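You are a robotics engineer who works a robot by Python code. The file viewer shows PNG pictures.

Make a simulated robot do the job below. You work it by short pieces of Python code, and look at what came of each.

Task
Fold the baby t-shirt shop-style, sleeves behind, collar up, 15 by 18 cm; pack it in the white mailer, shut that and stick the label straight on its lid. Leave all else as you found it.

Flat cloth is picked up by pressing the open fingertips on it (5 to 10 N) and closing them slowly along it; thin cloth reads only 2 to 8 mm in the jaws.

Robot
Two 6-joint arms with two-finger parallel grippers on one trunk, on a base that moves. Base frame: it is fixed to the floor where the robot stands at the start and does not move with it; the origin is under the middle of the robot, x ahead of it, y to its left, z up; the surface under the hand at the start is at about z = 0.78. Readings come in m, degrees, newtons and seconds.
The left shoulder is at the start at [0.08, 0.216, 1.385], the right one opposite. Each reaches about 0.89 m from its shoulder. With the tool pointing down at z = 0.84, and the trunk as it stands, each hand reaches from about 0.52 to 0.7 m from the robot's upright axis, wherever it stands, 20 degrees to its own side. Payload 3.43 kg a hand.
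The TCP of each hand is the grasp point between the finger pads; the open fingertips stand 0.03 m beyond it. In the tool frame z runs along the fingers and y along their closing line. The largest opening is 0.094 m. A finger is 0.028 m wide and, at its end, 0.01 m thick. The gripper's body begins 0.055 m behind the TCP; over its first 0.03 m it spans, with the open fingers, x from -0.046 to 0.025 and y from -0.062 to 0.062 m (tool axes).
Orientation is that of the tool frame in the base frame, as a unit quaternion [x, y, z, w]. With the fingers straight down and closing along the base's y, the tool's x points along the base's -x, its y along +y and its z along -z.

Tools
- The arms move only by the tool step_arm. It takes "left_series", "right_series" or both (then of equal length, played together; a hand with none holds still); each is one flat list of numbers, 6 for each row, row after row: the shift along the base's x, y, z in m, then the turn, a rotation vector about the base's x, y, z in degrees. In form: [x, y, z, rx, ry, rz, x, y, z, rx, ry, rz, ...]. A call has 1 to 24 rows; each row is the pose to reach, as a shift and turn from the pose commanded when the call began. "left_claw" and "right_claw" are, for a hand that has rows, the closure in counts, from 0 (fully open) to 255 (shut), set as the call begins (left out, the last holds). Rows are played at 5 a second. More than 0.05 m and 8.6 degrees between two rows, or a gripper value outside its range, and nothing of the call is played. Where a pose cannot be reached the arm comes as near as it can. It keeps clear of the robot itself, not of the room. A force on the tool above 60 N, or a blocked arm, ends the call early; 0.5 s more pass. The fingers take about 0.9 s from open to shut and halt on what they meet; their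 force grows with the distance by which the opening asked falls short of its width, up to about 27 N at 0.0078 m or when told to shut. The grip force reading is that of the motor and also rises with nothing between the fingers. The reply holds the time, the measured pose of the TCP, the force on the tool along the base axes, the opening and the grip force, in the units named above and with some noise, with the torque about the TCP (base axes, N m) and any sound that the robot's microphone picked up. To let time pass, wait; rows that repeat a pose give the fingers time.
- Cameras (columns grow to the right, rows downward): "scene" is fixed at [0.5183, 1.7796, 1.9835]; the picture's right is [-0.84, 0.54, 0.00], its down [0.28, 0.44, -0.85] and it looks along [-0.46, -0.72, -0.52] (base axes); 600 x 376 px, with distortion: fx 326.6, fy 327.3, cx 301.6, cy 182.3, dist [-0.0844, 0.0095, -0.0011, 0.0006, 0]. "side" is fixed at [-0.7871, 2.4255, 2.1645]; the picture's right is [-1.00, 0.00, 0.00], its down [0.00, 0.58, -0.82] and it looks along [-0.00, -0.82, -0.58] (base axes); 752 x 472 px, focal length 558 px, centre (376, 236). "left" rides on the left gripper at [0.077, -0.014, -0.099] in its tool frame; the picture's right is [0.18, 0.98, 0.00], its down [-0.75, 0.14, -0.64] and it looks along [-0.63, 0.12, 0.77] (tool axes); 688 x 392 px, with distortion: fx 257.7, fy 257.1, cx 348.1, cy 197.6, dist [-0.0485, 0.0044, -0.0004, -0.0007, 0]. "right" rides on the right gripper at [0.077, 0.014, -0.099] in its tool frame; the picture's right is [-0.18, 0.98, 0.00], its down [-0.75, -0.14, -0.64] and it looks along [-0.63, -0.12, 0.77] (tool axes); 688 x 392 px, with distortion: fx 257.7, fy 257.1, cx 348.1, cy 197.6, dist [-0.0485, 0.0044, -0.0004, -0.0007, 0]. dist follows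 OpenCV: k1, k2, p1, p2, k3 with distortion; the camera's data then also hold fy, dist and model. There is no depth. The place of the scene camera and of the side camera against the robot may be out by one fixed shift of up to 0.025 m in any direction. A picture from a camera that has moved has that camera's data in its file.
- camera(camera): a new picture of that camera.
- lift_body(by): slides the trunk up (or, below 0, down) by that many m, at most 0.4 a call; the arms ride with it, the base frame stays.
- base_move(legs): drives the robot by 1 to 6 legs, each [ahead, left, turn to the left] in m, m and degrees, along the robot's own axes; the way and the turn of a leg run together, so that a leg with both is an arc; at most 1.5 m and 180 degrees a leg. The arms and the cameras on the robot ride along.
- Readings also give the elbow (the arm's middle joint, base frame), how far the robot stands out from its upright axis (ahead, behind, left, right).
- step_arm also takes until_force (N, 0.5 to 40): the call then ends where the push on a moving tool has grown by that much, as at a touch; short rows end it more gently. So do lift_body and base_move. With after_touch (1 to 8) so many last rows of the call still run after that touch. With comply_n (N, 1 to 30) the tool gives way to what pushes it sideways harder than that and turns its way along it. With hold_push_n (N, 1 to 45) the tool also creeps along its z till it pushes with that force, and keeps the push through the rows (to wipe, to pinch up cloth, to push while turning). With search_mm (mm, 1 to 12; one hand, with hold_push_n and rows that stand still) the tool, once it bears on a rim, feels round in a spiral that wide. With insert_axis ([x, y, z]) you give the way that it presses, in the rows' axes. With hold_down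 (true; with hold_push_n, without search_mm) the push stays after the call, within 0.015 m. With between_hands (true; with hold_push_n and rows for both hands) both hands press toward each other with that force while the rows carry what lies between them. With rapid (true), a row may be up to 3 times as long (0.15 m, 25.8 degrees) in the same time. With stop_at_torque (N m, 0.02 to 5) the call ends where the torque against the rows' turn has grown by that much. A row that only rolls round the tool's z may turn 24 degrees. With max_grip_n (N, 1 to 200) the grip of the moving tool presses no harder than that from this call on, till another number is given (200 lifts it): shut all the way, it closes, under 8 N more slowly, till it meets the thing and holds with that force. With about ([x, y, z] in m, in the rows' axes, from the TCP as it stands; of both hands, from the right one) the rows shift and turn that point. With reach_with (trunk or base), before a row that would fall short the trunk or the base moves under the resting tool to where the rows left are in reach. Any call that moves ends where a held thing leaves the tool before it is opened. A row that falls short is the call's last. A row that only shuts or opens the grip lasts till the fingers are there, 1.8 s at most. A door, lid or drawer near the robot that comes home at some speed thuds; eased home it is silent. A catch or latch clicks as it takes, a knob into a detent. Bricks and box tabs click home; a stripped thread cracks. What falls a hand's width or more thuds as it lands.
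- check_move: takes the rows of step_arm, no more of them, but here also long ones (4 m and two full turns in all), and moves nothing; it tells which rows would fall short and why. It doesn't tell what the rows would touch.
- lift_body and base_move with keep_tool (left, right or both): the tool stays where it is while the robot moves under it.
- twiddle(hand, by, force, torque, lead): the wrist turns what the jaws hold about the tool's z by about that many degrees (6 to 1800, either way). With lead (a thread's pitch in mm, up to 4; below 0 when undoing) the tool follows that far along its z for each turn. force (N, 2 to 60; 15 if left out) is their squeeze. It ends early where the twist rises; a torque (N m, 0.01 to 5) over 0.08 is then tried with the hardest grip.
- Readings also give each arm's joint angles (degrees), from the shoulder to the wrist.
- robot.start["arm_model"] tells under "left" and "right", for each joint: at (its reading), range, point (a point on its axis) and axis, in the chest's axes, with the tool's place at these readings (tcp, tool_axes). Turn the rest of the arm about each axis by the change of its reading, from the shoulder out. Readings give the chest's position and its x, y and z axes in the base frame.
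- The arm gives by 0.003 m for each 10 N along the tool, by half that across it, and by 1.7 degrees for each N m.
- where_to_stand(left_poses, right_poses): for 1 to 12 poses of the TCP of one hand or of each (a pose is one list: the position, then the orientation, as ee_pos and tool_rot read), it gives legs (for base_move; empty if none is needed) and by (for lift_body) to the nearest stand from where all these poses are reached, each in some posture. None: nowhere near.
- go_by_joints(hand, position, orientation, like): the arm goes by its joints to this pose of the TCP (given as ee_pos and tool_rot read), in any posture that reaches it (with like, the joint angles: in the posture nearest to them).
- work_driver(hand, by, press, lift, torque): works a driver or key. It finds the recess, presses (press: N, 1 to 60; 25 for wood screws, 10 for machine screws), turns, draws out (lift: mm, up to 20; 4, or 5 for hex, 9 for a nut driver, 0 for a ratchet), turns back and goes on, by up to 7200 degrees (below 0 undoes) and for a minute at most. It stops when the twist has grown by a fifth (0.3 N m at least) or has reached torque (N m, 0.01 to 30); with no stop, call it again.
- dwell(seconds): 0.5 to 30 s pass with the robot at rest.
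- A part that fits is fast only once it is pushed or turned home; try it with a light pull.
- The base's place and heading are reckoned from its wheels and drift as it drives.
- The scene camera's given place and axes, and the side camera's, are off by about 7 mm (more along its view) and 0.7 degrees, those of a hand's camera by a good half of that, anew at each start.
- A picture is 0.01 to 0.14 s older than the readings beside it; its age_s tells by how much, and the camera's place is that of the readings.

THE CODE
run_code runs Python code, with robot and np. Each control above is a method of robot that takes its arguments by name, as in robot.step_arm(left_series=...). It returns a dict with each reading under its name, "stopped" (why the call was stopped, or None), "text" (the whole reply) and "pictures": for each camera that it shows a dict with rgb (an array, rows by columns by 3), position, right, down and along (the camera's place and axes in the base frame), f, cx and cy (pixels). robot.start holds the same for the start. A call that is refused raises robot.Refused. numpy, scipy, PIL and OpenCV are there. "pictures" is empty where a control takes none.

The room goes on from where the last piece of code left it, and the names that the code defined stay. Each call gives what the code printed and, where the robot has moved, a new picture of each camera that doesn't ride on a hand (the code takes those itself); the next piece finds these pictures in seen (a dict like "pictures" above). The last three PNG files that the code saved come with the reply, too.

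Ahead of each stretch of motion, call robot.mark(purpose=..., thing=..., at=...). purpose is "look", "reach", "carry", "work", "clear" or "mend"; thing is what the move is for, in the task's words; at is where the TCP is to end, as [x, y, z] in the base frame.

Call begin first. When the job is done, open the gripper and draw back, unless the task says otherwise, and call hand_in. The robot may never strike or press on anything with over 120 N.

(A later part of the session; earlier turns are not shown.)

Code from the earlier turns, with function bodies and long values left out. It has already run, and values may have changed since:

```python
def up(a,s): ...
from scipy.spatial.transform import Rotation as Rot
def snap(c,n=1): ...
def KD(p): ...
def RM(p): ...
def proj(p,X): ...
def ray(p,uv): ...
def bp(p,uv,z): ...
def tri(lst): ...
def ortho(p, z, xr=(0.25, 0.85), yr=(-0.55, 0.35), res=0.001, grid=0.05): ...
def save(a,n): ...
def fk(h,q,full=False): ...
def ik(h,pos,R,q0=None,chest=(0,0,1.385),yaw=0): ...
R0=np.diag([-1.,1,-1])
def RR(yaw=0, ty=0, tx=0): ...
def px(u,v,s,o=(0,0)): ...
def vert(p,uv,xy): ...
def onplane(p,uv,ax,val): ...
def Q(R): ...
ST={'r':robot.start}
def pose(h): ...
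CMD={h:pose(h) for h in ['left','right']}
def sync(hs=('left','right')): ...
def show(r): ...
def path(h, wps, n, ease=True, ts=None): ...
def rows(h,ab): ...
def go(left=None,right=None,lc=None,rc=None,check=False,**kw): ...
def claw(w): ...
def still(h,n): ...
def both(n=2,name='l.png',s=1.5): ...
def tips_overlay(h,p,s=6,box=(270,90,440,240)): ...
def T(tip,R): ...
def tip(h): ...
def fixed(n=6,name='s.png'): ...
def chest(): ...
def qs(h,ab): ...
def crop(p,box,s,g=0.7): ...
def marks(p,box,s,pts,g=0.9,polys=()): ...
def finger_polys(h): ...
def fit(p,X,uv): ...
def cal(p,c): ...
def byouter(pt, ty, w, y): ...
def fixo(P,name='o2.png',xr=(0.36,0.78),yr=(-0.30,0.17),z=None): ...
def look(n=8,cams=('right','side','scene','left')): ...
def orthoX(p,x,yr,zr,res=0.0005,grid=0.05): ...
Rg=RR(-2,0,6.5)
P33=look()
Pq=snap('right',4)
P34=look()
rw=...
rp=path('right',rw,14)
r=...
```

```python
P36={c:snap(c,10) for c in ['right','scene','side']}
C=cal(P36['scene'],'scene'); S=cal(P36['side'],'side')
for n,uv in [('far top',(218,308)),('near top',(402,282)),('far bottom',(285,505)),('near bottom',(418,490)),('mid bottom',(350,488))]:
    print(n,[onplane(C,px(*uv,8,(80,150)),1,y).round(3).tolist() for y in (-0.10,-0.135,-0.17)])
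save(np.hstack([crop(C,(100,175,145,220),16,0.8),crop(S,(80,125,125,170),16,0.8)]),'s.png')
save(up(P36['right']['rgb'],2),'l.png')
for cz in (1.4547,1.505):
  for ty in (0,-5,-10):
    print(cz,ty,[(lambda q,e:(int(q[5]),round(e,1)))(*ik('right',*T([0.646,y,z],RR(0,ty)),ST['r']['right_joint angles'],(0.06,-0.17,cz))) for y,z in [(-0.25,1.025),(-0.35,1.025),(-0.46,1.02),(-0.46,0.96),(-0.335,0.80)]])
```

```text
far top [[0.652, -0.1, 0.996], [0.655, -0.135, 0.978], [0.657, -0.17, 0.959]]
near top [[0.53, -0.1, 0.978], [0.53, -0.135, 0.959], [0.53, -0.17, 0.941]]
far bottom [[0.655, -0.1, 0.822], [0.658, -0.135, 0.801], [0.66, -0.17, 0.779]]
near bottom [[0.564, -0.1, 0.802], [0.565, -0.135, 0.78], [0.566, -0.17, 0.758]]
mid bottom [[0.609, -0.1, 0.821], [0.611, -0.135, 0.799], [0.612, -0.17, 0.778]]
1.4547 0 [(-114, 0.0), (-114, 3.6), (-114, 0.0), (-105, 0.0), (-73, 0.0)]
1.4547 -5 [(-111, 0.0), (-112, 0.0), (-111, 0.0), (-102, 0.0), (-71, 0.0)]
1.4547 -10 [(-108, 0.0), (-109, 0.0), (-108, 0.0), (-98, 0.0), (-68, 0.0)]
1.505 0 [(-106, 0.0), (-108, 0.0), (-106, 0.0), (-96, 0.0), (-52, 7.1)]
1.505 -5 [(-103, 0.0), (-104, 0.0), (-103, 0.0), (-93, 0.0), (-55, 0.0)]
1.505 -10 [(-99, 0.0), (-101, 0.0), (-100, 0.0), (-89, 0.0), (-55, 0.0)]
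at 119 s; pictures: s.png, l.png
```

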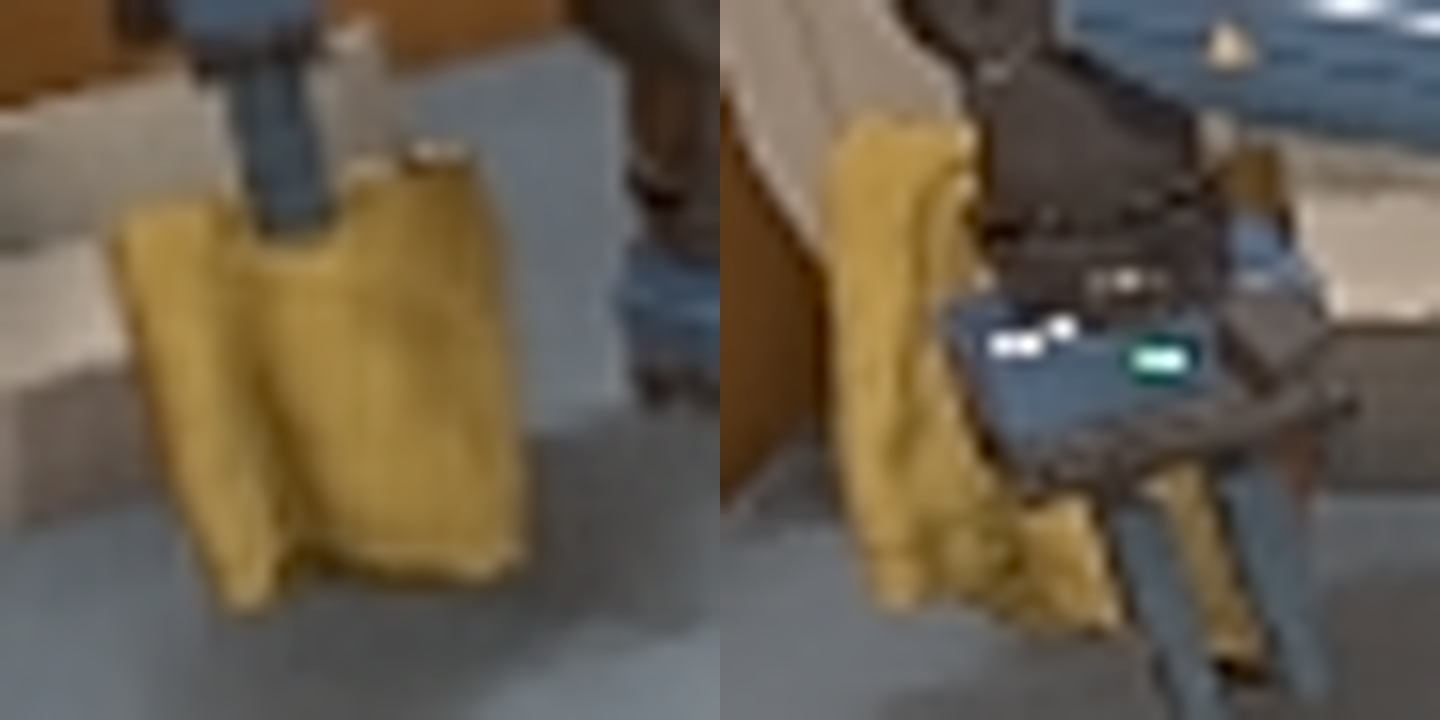

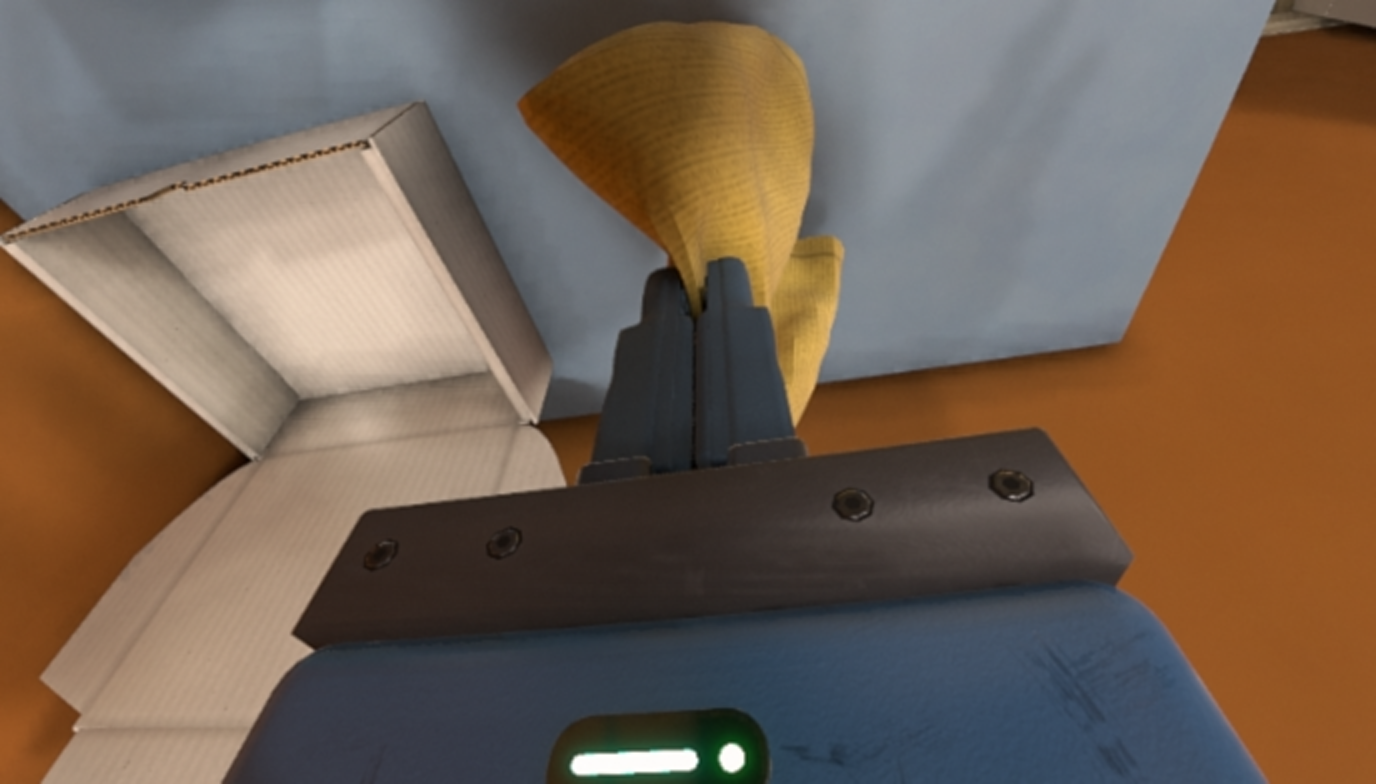

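```python
Rc=P36['right']
sc=lambda u,v:(C,px(u,v,16,(100,175))); sd=lambda u,v:(S,px(u-720,v,16,(80,125))); rc_=lambda u,v:(Rc,px(u,v,2))
print('hem far tip',tri([sc(250,608),rc_(842,245)]),tri([sc(250,608),sd(890,605)]),tri([sc(250,608),sd(1110,628)]))
print('near fold corner',tri([sc(470,150),rc_(518,103)]),tri([sc(470,150),sd(1265,150)]))
print('near bottom',tri([sc(510,570),sd(1250,660)]))
print('far top',tri([sc(115,215),sd(835,140)]))
print('tips',tip('right'))
```

```text
hem far tip (array([ 0.6528, -0.0689,  0.8425]), [0.0, 0.0]) (array([ 0.6524, -0.0654,  0.8459]), [0.0011, 0.0011]) (array([ 0.6624, -0.2051,  0.762 ]), [0.0024, 0.0024])
near fold corner (array([ 0.5354, -0.1665,  0.9505]), [0.0016, 0.0016]) (array([ 0.5335, -0.1462,  0.9625]), [0.0016, 0.0016])
near bottom (array([ 0.5652, -0.1041,  0.8056]), [0.0009, 0.0009])
far top (array([ 0.6549, -0.1269,  0.9798]), [0.0026, 0.0026])
tips [ 0.5993 -0.1366  0.961 ]
at 119 s; pictures: none, as the robot has not moved
```

```python
def RA(az,tilt):
    # fingers lean toward azimuth az (deg from +x), camera on the upper/back side as for yaw=az
    return (Rot.from_euler('z',az,degrees=True)*Rot.from_euler('y',-tilt,degrees=True)).as_matrix()@R0
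robot.mark(purpose='look',thing='hanging baby t-shirt',at=[0.49,0.06,0.93])
lp=path('left',[([0.49,0.06,0.93],RA(-58,38))],7); print(qs('left',lp)); go(lp,None,check=True)
r=go(lp,None,lc=0)
P37=look(); _=fixed()
save(crop(P37['left'],(200,0,520,260),4,0.7),'l.png')
```

```text
[(-106, 112, 0.0), (-103, 112, 0.0), (-100, 111, 0.0), (-96, 110, 0.0), (-93, 108, 0.0), (-91, 106, 0.0), (-90, 104, 0.0)]
every row is in reach
t 121.1 stopped: None chest [0.0596, -0.1699, 1.4547]
  left [0.4889 0.0607 0.9267] z-axis [ 0.331 -0.519 -0.788] y-axis [0.848 0.53  0.006] F [-0.5, 1.4, 1.6] w 0.0941 g 0.1 q [23.2, -7.8, 0.0, 104.1, 37.4, -89.3, -79.5]
  right [ 0.5966 -0.1363  0.9908] z-axis [ 0.084 -0.004 -0.996] y-axis [ 0.006  1.    -0.004] F [0.5, 2.1, -1.2] w 0.0053 g 24.9 q [-29.5, 25.6, 0.0, 80.3, -2.6, -101.8, 29.3]
  > left joints allow a turn about the tool's z of: [90.0, -250.0]
at 121 s; pictures: scene, side, s.png, l.png
```

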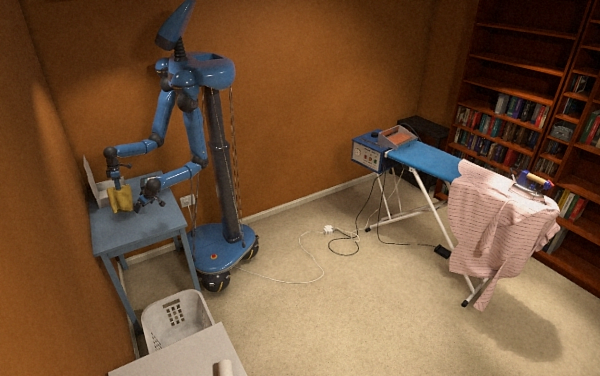

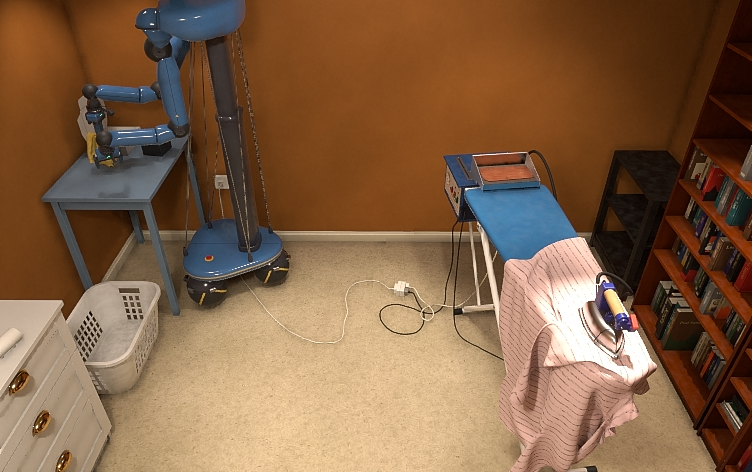

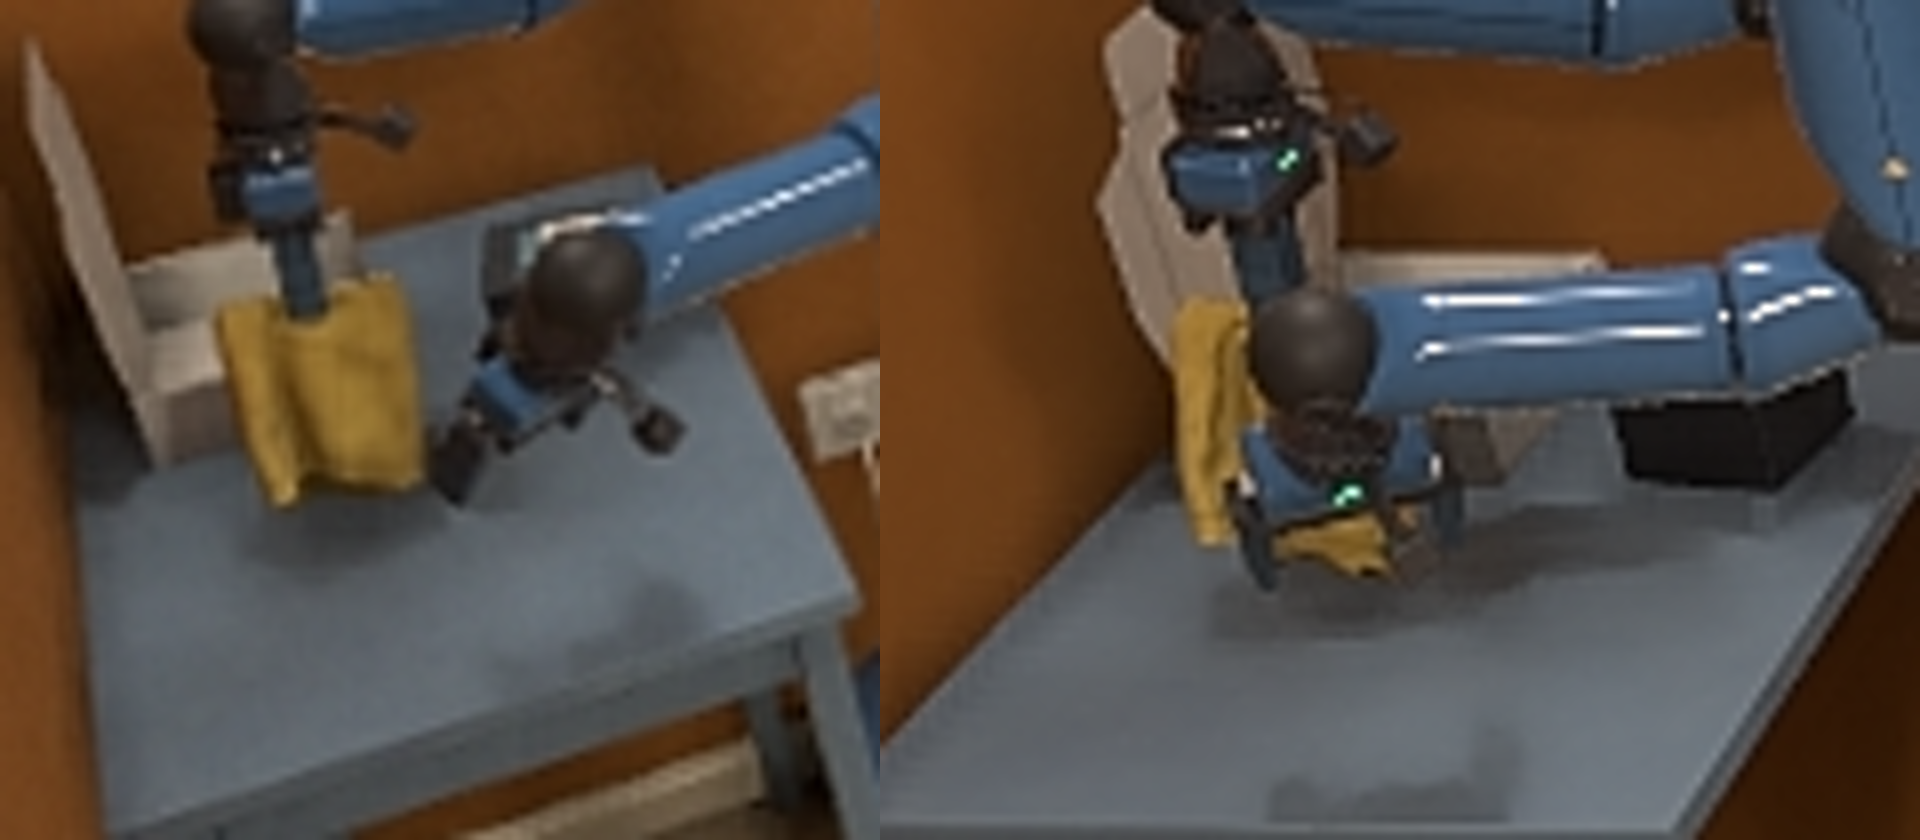

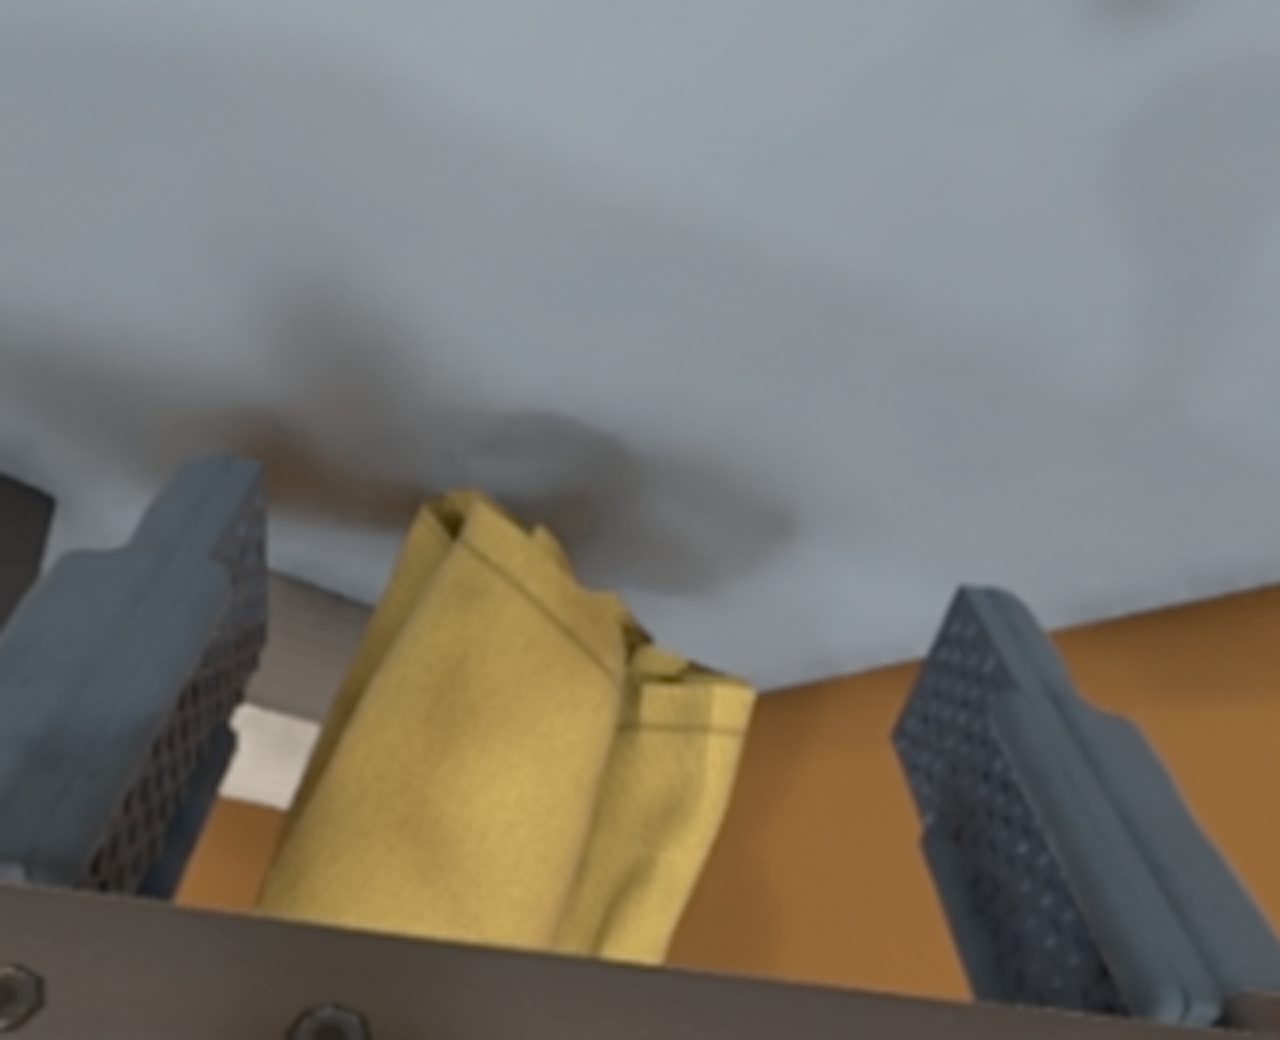

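```python
Lc=P37['left']; C=cal(P37['scene'],'scene')
lc_=lambda u,v:(Lc,px(u,v,4,(200,0))); sc=lambda u,v:(C,px(u,v,16,(100,175)))
print('far tip',tri([lc_(755,690),rc_(842,245)]),'far tip2',tri([lc_(712,682),rc_(833,238)]))
print('near bottom',tri([lc_(472,492),sc(510,570)]))
print('bulge',tri([lc_(615,598),sc(345,565)]))
print('groove',tri([lc_(645,683),sc(290,545)]),tri([lc_(645,683),rc_(800,238)]))
for yaw,ty,tx in [(163,-10,0),(170,-10,0),(170,-10,-10),(180,-10,-10),(180,-10,-20),(-180,-10,0),(-180,-10,10),(-175,-10,10)]:
    out=[]
    for y,z in [(-0.25,0.93),(-0.33,0.90),(-0.40,0.86),(-0.46,0.80)]:
        q0=np.array([0,20,0,70,0,-90,-np.sign(yaw)*160.]); q,e=ik('right',*T([0.648,y,z],RR(yaw,ty,tx)),q0,(0.06,-0.17,1.4547)); out.append((int(q[6]),int(e)))
    print(yaw,ty,tx,out)
```

```text
far tip (array([ 0.6551, -0.0674,  0.8435]), [0.0029, 0.0029]) far tip2 (array([ 0.646 , -0.0743,  0.8445]), [0.0008, 0.0008])
near bottom (array([ 0.5656, -0.1123,  0.7975]), [0.0017, 0.0017])
bulge (array([ 0.6199, -0.1027,  0.8214]), [0.0058, 0.0058])
groove (array([ 0.6349, -0.0974,  0.8447]), [0.0015, 0.0015]) (array([ 0.6377, -0.0931,  0.8464]), [0.0049, 0.0049])
163 -10 0 [(-147, 0), (-156, 0), (-164, 0), (-171, 1)]
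170 -10 0 [(-154, 0), (-163, 0), (-171, 0), (-171, 18)]
170 -10 -10 [(-151, 0), (-159, 0), (-166, 0), (-171, 0)]
180 -10 -10 [(-161, 0), (-169, 0), (-171, 13), (-171, 24)]
180 -10 -20 [(-159, 0), (-166, 0), (-171, 0), (-171, 4)]
-180 -10 0 [(171, 72), (171, 43), (171, 17), (170, 0)]
-180 -10 10 [(171, 63), (171, 32), (171, 3), (163, 0)]
-175 -10 10 [(171, 48), (171, 17), (168, 0), (158, 0)]
at 121 s; pictures: none, as the robot has not moved
```

```python
robot.mark(purpose='carry',thing='folded baby t-shirt into the white mailer',at=[0.645,-0.455,0.83])
rw=[T([0.608,-0.135,0.962],RR(70,-6)),T([0.622,-0.155,0.955],RR(140,-9))]
rp=path('right',rw,22,ts=[0.5,1]); 
print(qs('right',rp)); go(None,rp,check=True)
r=go(None,rp)
P38=look(); _=fixed()
```

```text
[(-102, 80, 0.0), (-102, 80, 0.0), (-102, 80, 0.0), (-102, 80, 0.0), (-102, 80, 0.0), (-101, 80, 0.0), (-101, 80, 0.0), (-101, 80, 0.0), (-101, 80, 0.0), (-101, 79, 0.0), (-100, 79, 0.0), (-100, 79, 0.0), (-100, 79, 0.0), (-99, 79, 0.0), (-99, 79, 0.0), (-99, 79, 0.0), (-98, 79, 0.0), (-98, 80, 0.0), (-98, 80, 0.0), (-97, 80, 0.0), (-97, 80, 0.0), (-97, 80, 0.0)]
every row is in reach
t 126.0 stopped: None chest [0.0597, -0.17, 1.4547]
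  left [0.4894 0.0608 0.9268] z-axis [ 0.329 -0.518 -0.789] y-axis [0.848 0.531 0.005] F [-0.5, 1.4, 1.8] w 0.0941 g 0.1 q [23.1, -7.8, 0.0, 104.0, 37.3, -89.3, -79.4]
  right [ 0.6169 -0.1568  0.9802] z-axis [ 0.155  0.    -0.988] y-axis [-0.642 -0.76  -0.101] F [-0.7, 1.6, 0.5] w 0.005 g 24.2 q [-27.1, 24.4, 0.0, 79.9, -4.1, -96.4, -113.1]
  > right joints allow a turn about the tool's z of: [280.0, -50.0]
at 127 s; pictures: scene, side, l.png, s.png
```

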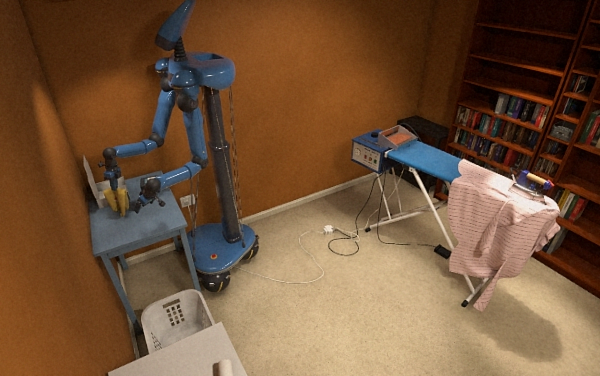

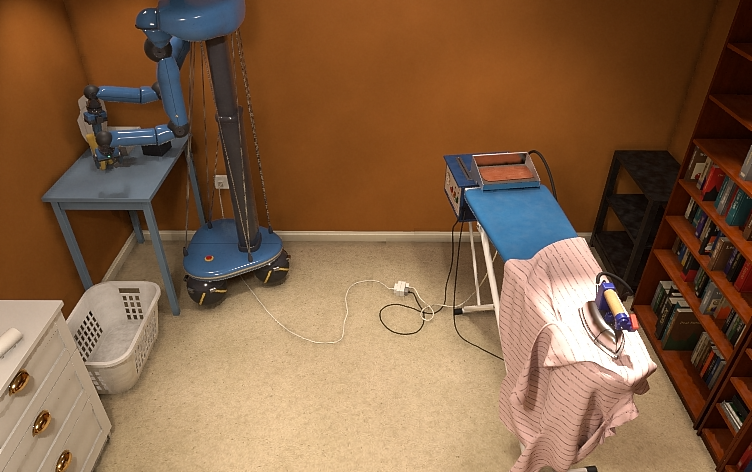

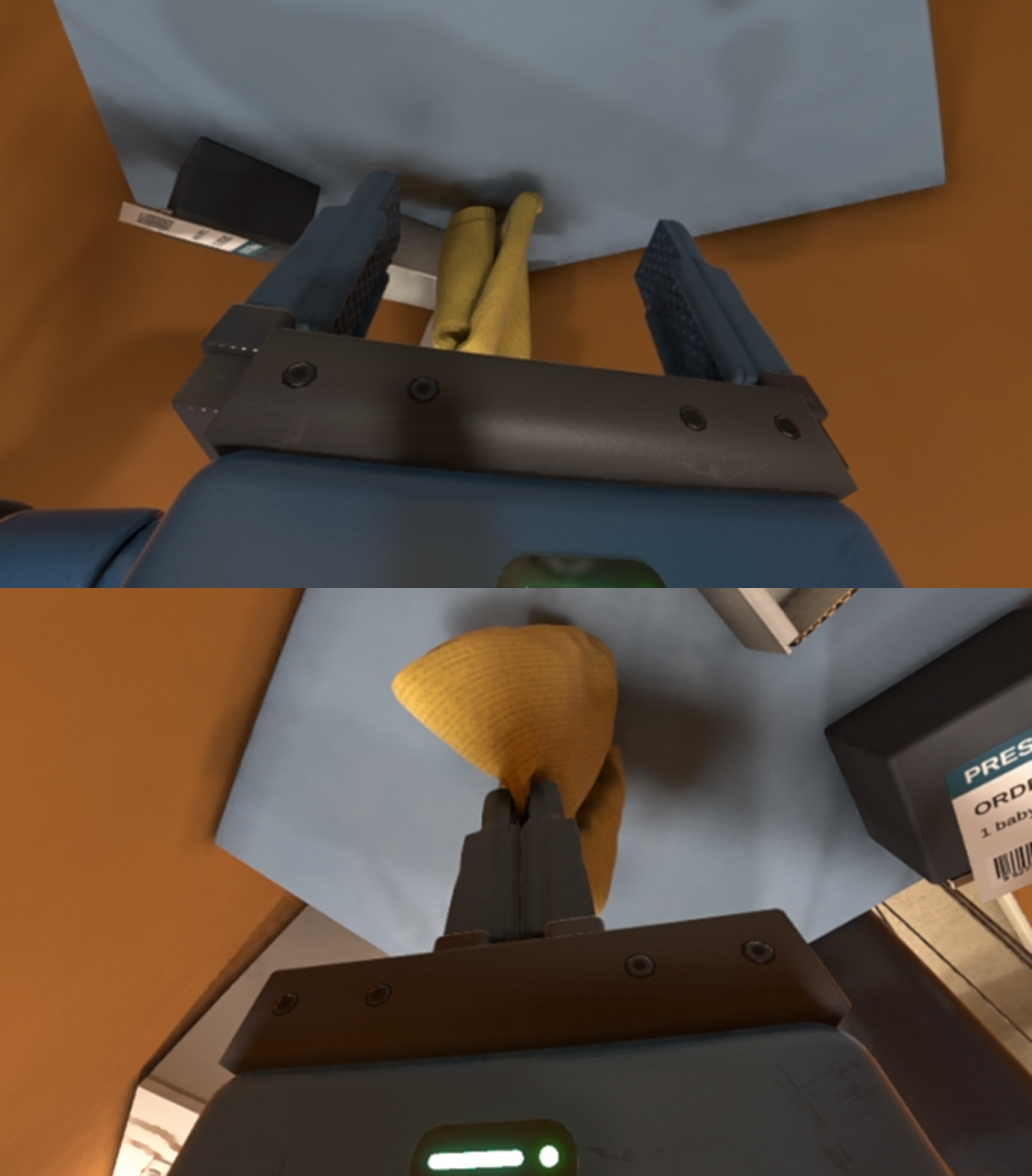

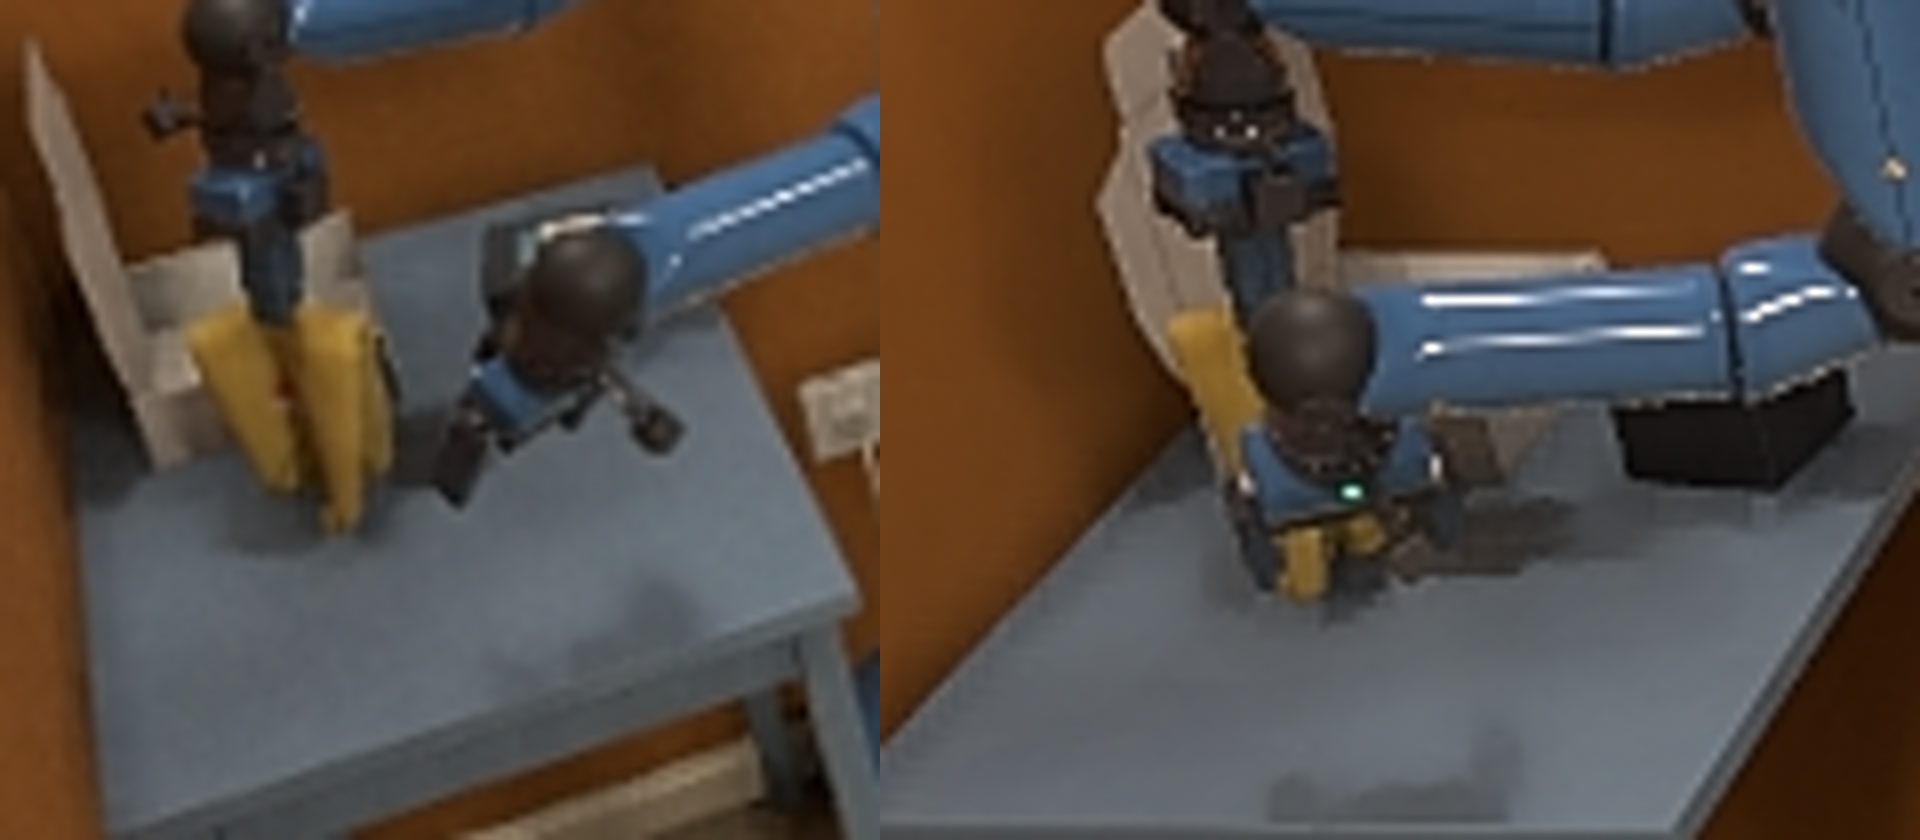

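```python
rw=[T([0.636,-0.215,0.946],RR(148,-10)),T([0.645,-0.275,0.936],RR(163,-10)),T([0.646,-0.325,0.912],RR(176,-10)),T([0.646,-0.360,0.882],RR(179,-10,-6))]
rp=path('right',rw,16); print(qs('right',rp)); go(None,rp,check=True)
lp=path('left',[([0.51,-0.03,0.96],RA(-62,42))],16); print(qs('left',lp))
r=go(lp,rp)
P39=look(); _=fixed()
```

```text
[(-97, 81, 0.0), (-96, 81, 0.0), (-96, 82, 0.0), (-96, 82, 0.0), (-95, 83, 0.0), (-95, 83, 0.0), (-95, 83, 0.0), (-94, 83, 0.0), (-94, 83, 0.0), (-93, 83, 0.0), (-92, 83, 0.0), (-90, 82, 0.0), (-89, 81, 0.0), (-88, 79, 0.0), (-87, 78, 2.1), (-85, 76, 4.2)]
every row is in reach
[(-90, 105, 0.0), (-90, 105, 0.0), (-89, 105, 0.0), (-89, 105, 0.0), (-89, 106, 0.0), (-88, 106, 0.0), (-88, 106, 0.0), (-88, 107, 0.0), (-87, 107, 0.0), (-87, 107, 0.0), (-87, 107, 0.0), (-86, 107, 0.0), (-86, 108, 0.0), (-86, 108, 0.0), (-85, 108, 0.0), (-85, 108, 0.0)]
t 130.4 stopped: None chest [0.0597, -0.1699, 1.4547]
  left [ 0.5096 -0.0295  0.9573] z-axis [ 0.316 -0.588 -0.744] y-axis [0.882 0.472 0.002] F [-1.1, 1.5, 1.3] w 0.0941 g 0.2 q [8.3, -7.5, 0.0, 107.6, 39.1, -84.7, -68.6]
  right [ 0.6401 -0.3564  0.9072] z-axis [ 0.172 -0.105 -0.979] y-axis [-0.027 -0.994  0.102] F [1.1, 1.7, 0.3] w 0.005 g 23.7 q [-6.1, 18.2, 0.0, 76.0, -7.2, -85.0, -172.6]
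  > left joints allow a turn about the tool's z of: [100.0, -240.0]
  > right joints allow a turn about the tool's z of: [340.0, 0.0]
at 131 s; pictures: scene, side, l.png, s.png
```

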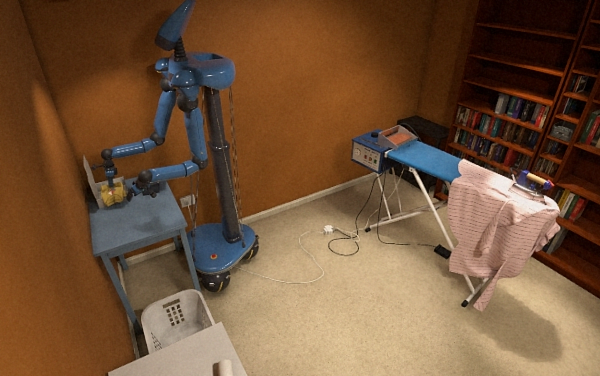

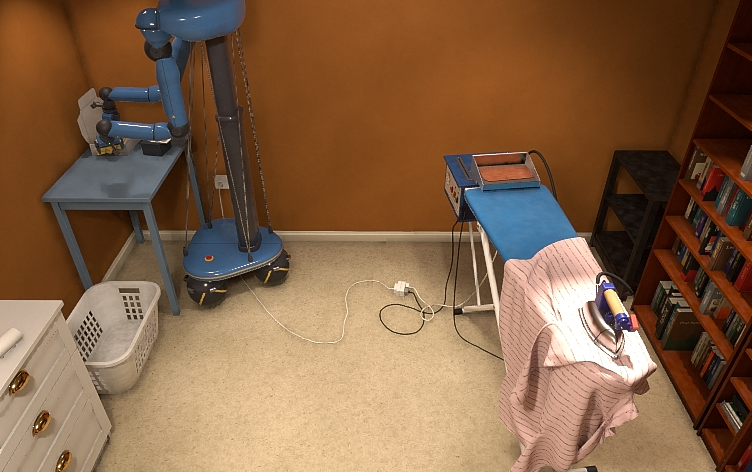

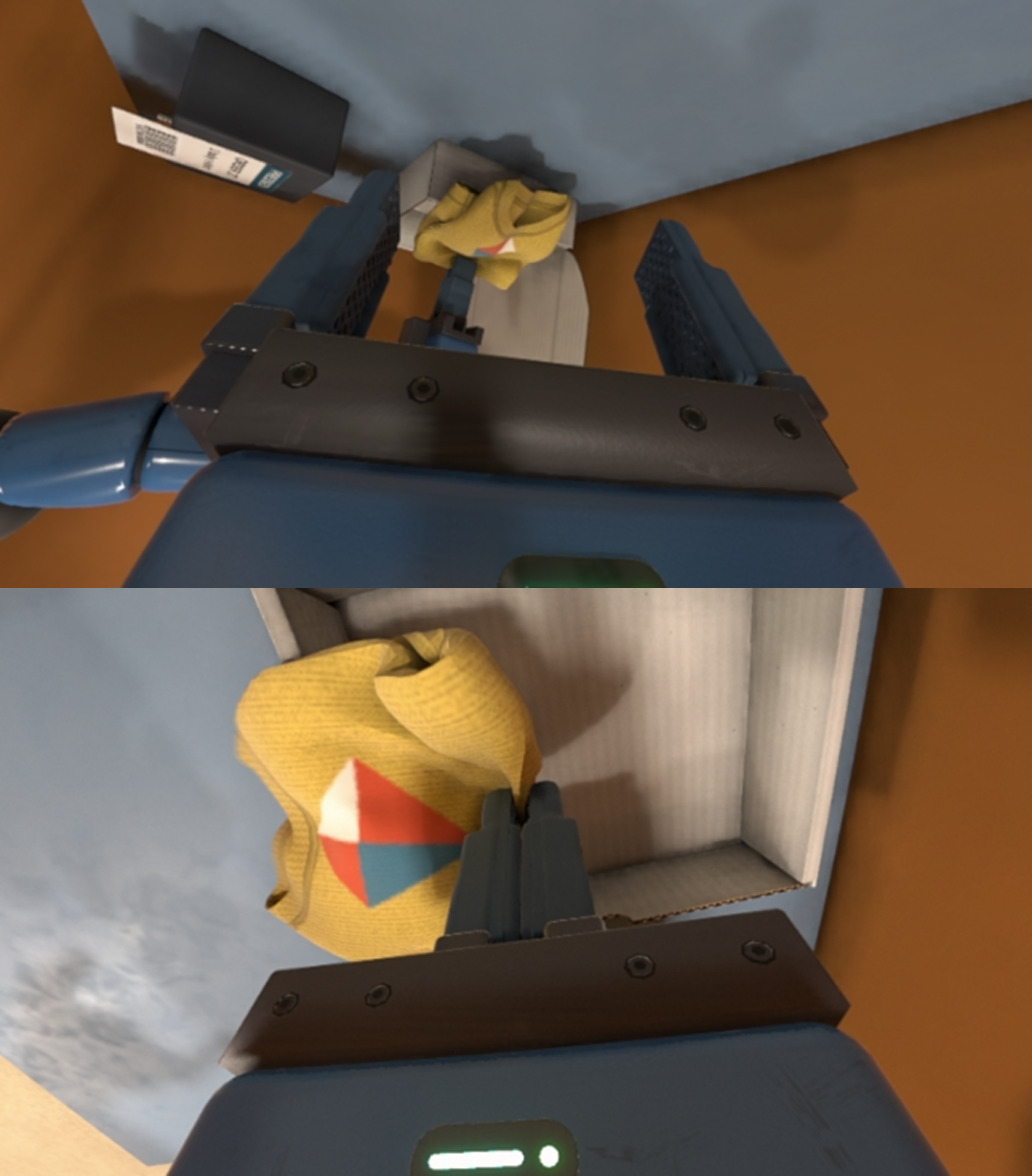

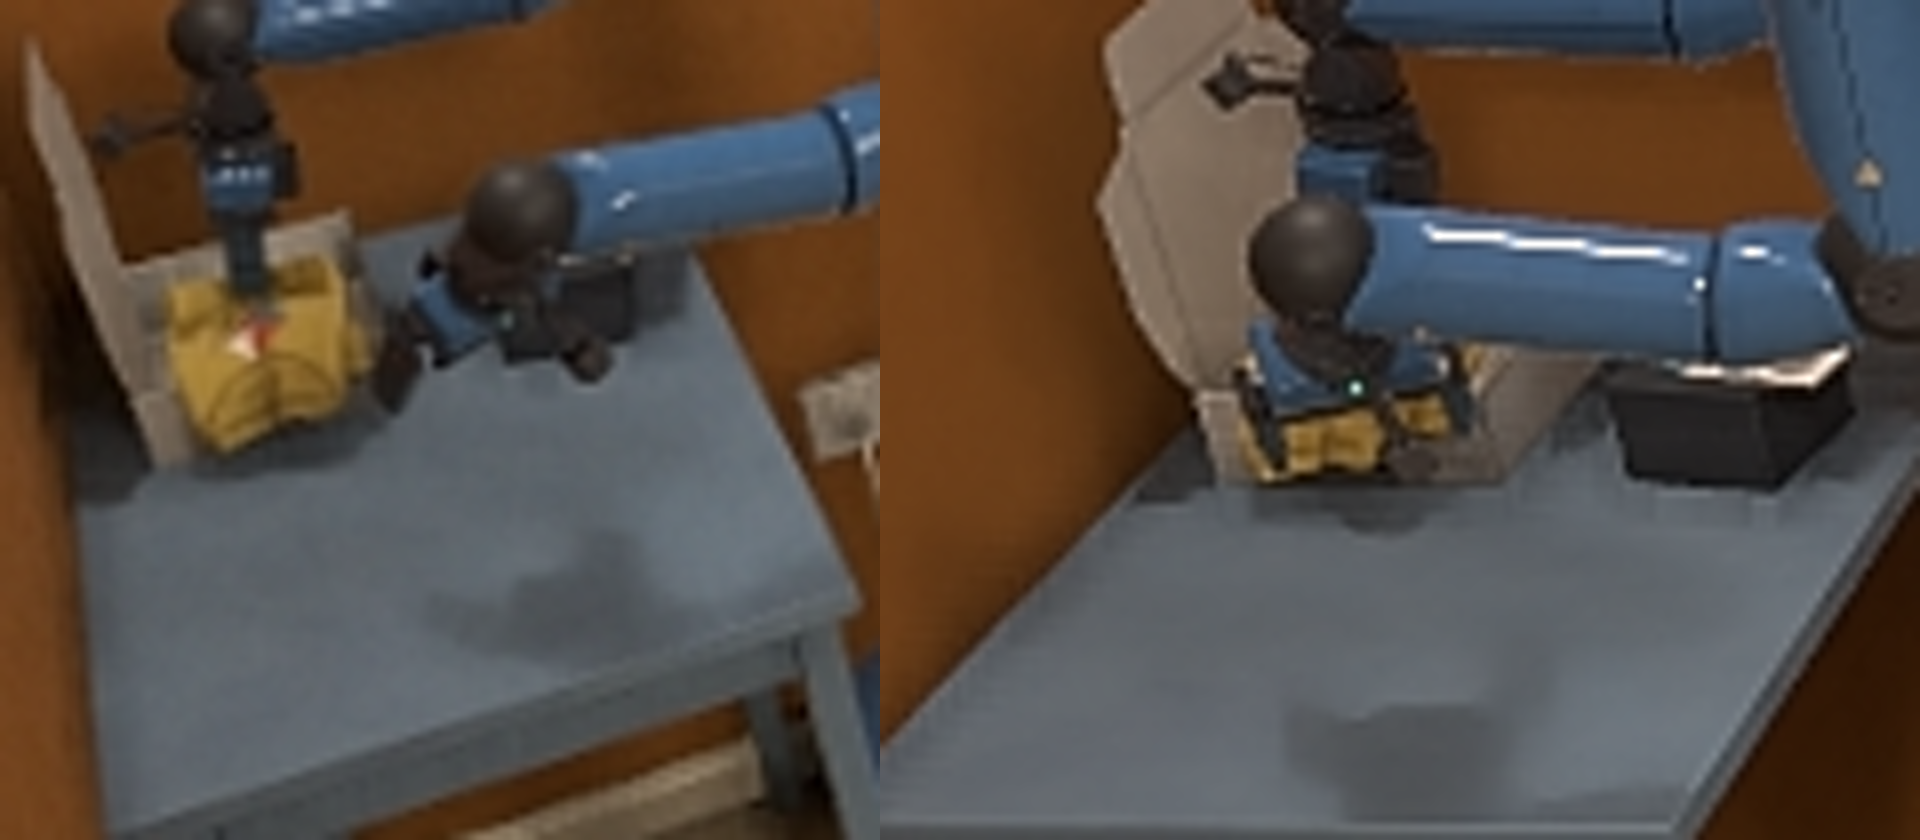

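```python
P=look(1,['left','right','scene','side']) if False else None
```

```text
at 131 s; pictures: none, as the robot has not moved
```

```python
P=look(8); C,S=fixed()
print(CMD['right'][0], tip('right'), pose('left')[0])
print(ST['r']['text'])
```

```text
[ 0.6408 -0.3569  0.9114] [ 0.6453 -0.3596  0.8778] [ 0.5096 -0.0295  0.9573]
time_s: 130.4
left_ee_pos: [0.5096, -0.0295, 0.9573]
left_tool_rot: [0.48, 0.801, -0.183, 0.307]
left_wrist_force: [-1.1, 1.5, 1.3]
left_wrist_torque: [0.05, -0.09, -0.11]
left_grip_width: 0.0941
left_grasp_force: 0.2
left_joint angles: [8.3, -7.5, 0.0, 107.6, 39.1, -84.7, -68.6]
left_elbow: [0.129, 0.044, 1.091]
right_ee_pos: [0.6401, -0.3564, 0.9072]
right_tool_rot: [0.995, -0.009, 0.087, 0.052]
right_wrist_force: [1.1, 1.7, 0.3]
right_wrist_torque: [-0.13, 0.14, -0.05]
right_grip_width: 0.005
right_grasp_force: 23.7
right_joint angles: [-6.1, 18.2, 0.0, 76.0, -7.2, -85.0, -172.6]
right_elbow: [0.287, -0.369, 1.122]
left joints allow a turn about the tool's z of: [100.0, -240.0]
right joints allow a turn about the tool's z of: [340.0, 0.0]
trunk travel left (down, up): [-0.786, 0.054]
robot x, y, heading: [0.0629, -0.1738, 0.1]
stands out: [0.66, 0.39, 0.34, 0.34]
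chest position: [0.0597, -0.1699, 1.4547]
chest axes: [[1.0, 0.002, -0.0002], [-0.002, 1.0, -0.0001], [0.0002, 0.0001, 1.0]]
at 131 s; pictures: l.png, s.png
```

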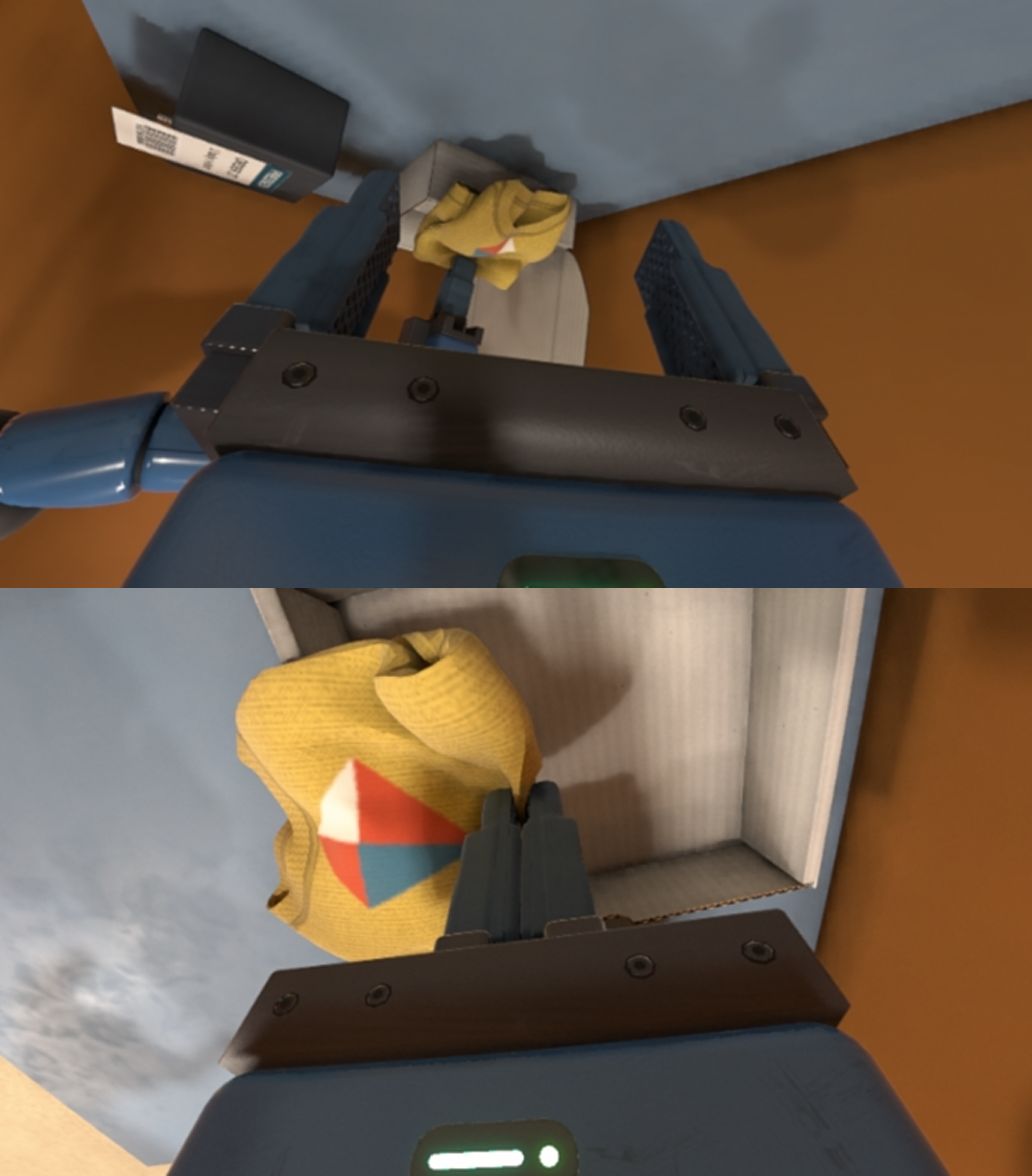

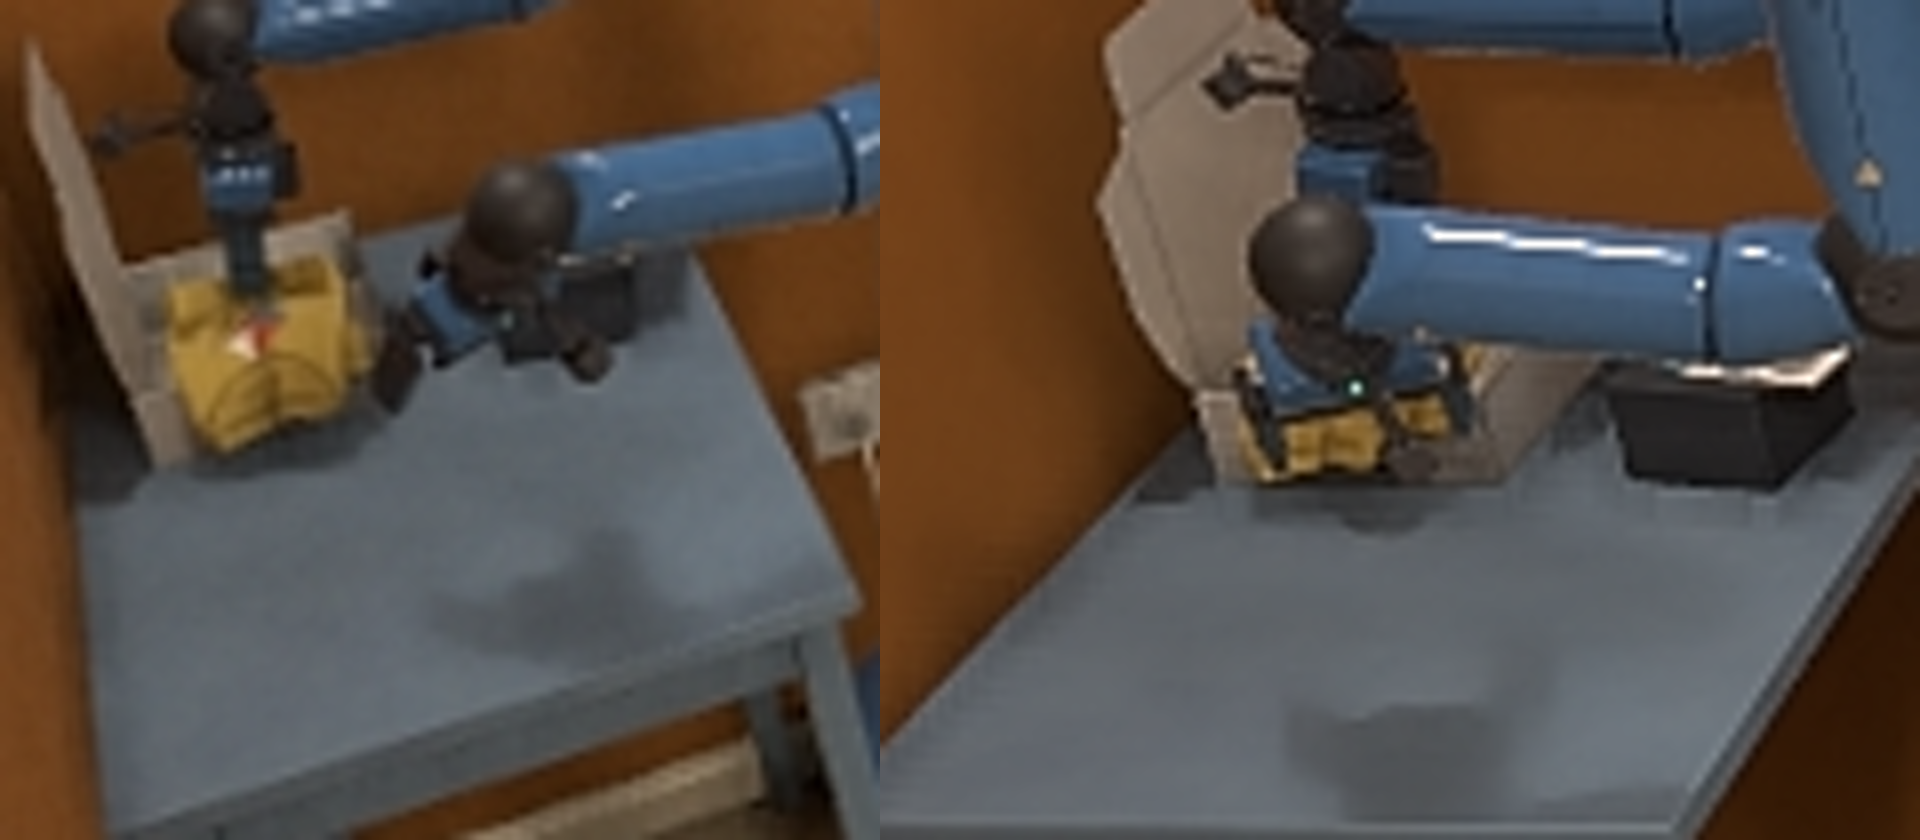

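```python
a=crop(P['left'],(250,85,410,215),6); b=crop(P['right'],(140,10,420,270),3)
save(np.hstack([a[::-1,::-1],b]),'c.png')
for R in [RR(170,-10,-10),RR(178,-10,-20),RR(175,-10,-15),RR(175,-10,-20),RR(178,-10,-25),RR(180,-10,-28)]:
    ab=path('right',[T([0.645,-0.41,0.855],RR(178,-10,-15)),T([0.645,-0.458,0.803],R)],10)
    q=np.array(ST['r']['right_joint angles'],float)
    o=[]
    for p,Rr in ab:
        q,e=ik('right',p,Rr,q,chest()); o.append((round(q[6]),round(e,1)))
    print(o)
```

```text
[(-172, 4.7), (-172, 5.1), (-172, 5.1), (-172, 4.4), (-172, 3.4), (-172, 2.6), (-172, 1.8), (-172, 1.2), (-172, 0.6), (-172, 0.2)]
[(-172, 4.8), (-172, 5.3), (-172, 5.3), (-172, 4.6), (-172, 4.3), (-172, 4.5), (-172, 4.1), (-172, 3.2), (-172, 1.9), (-172, 0.8)]
[(-172, 4.8), (-172, 5.2), (-172, 5.2), (-172, 4.5), (-172, 4.2), (-172, 4.5), (-172, 4.5), (-172, 4.1), (-172, 3.6), (-172, 3.1)]
[(-172, 4.8), (-172, 5.3), (-172, 5.3), (-172, 4.6), (-172, 3.3), (-172, 1.9), (-172, 0.0), (-171, 0.0), (-170, 0.0), (-169, 0.0)]
[(-172, 4.8), (-172, 5.3), (-172, 5.4), (-172, 4.6), (-172, 3.4), (-172, 1.9), (-172, 0.0), (-171, 0.0), (-169, 0.0), (-168, 0.0)]
[(-172, 4.9), (-172, 5.4), (-172, 5.4), (-172, 4.7), (-172, 3.6), (-172, 2.1), (-172, 0.0), (-170, 0.0), (-169, 0.0), (-167, 0.0)]
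at 131 s; pictures: c.png
```

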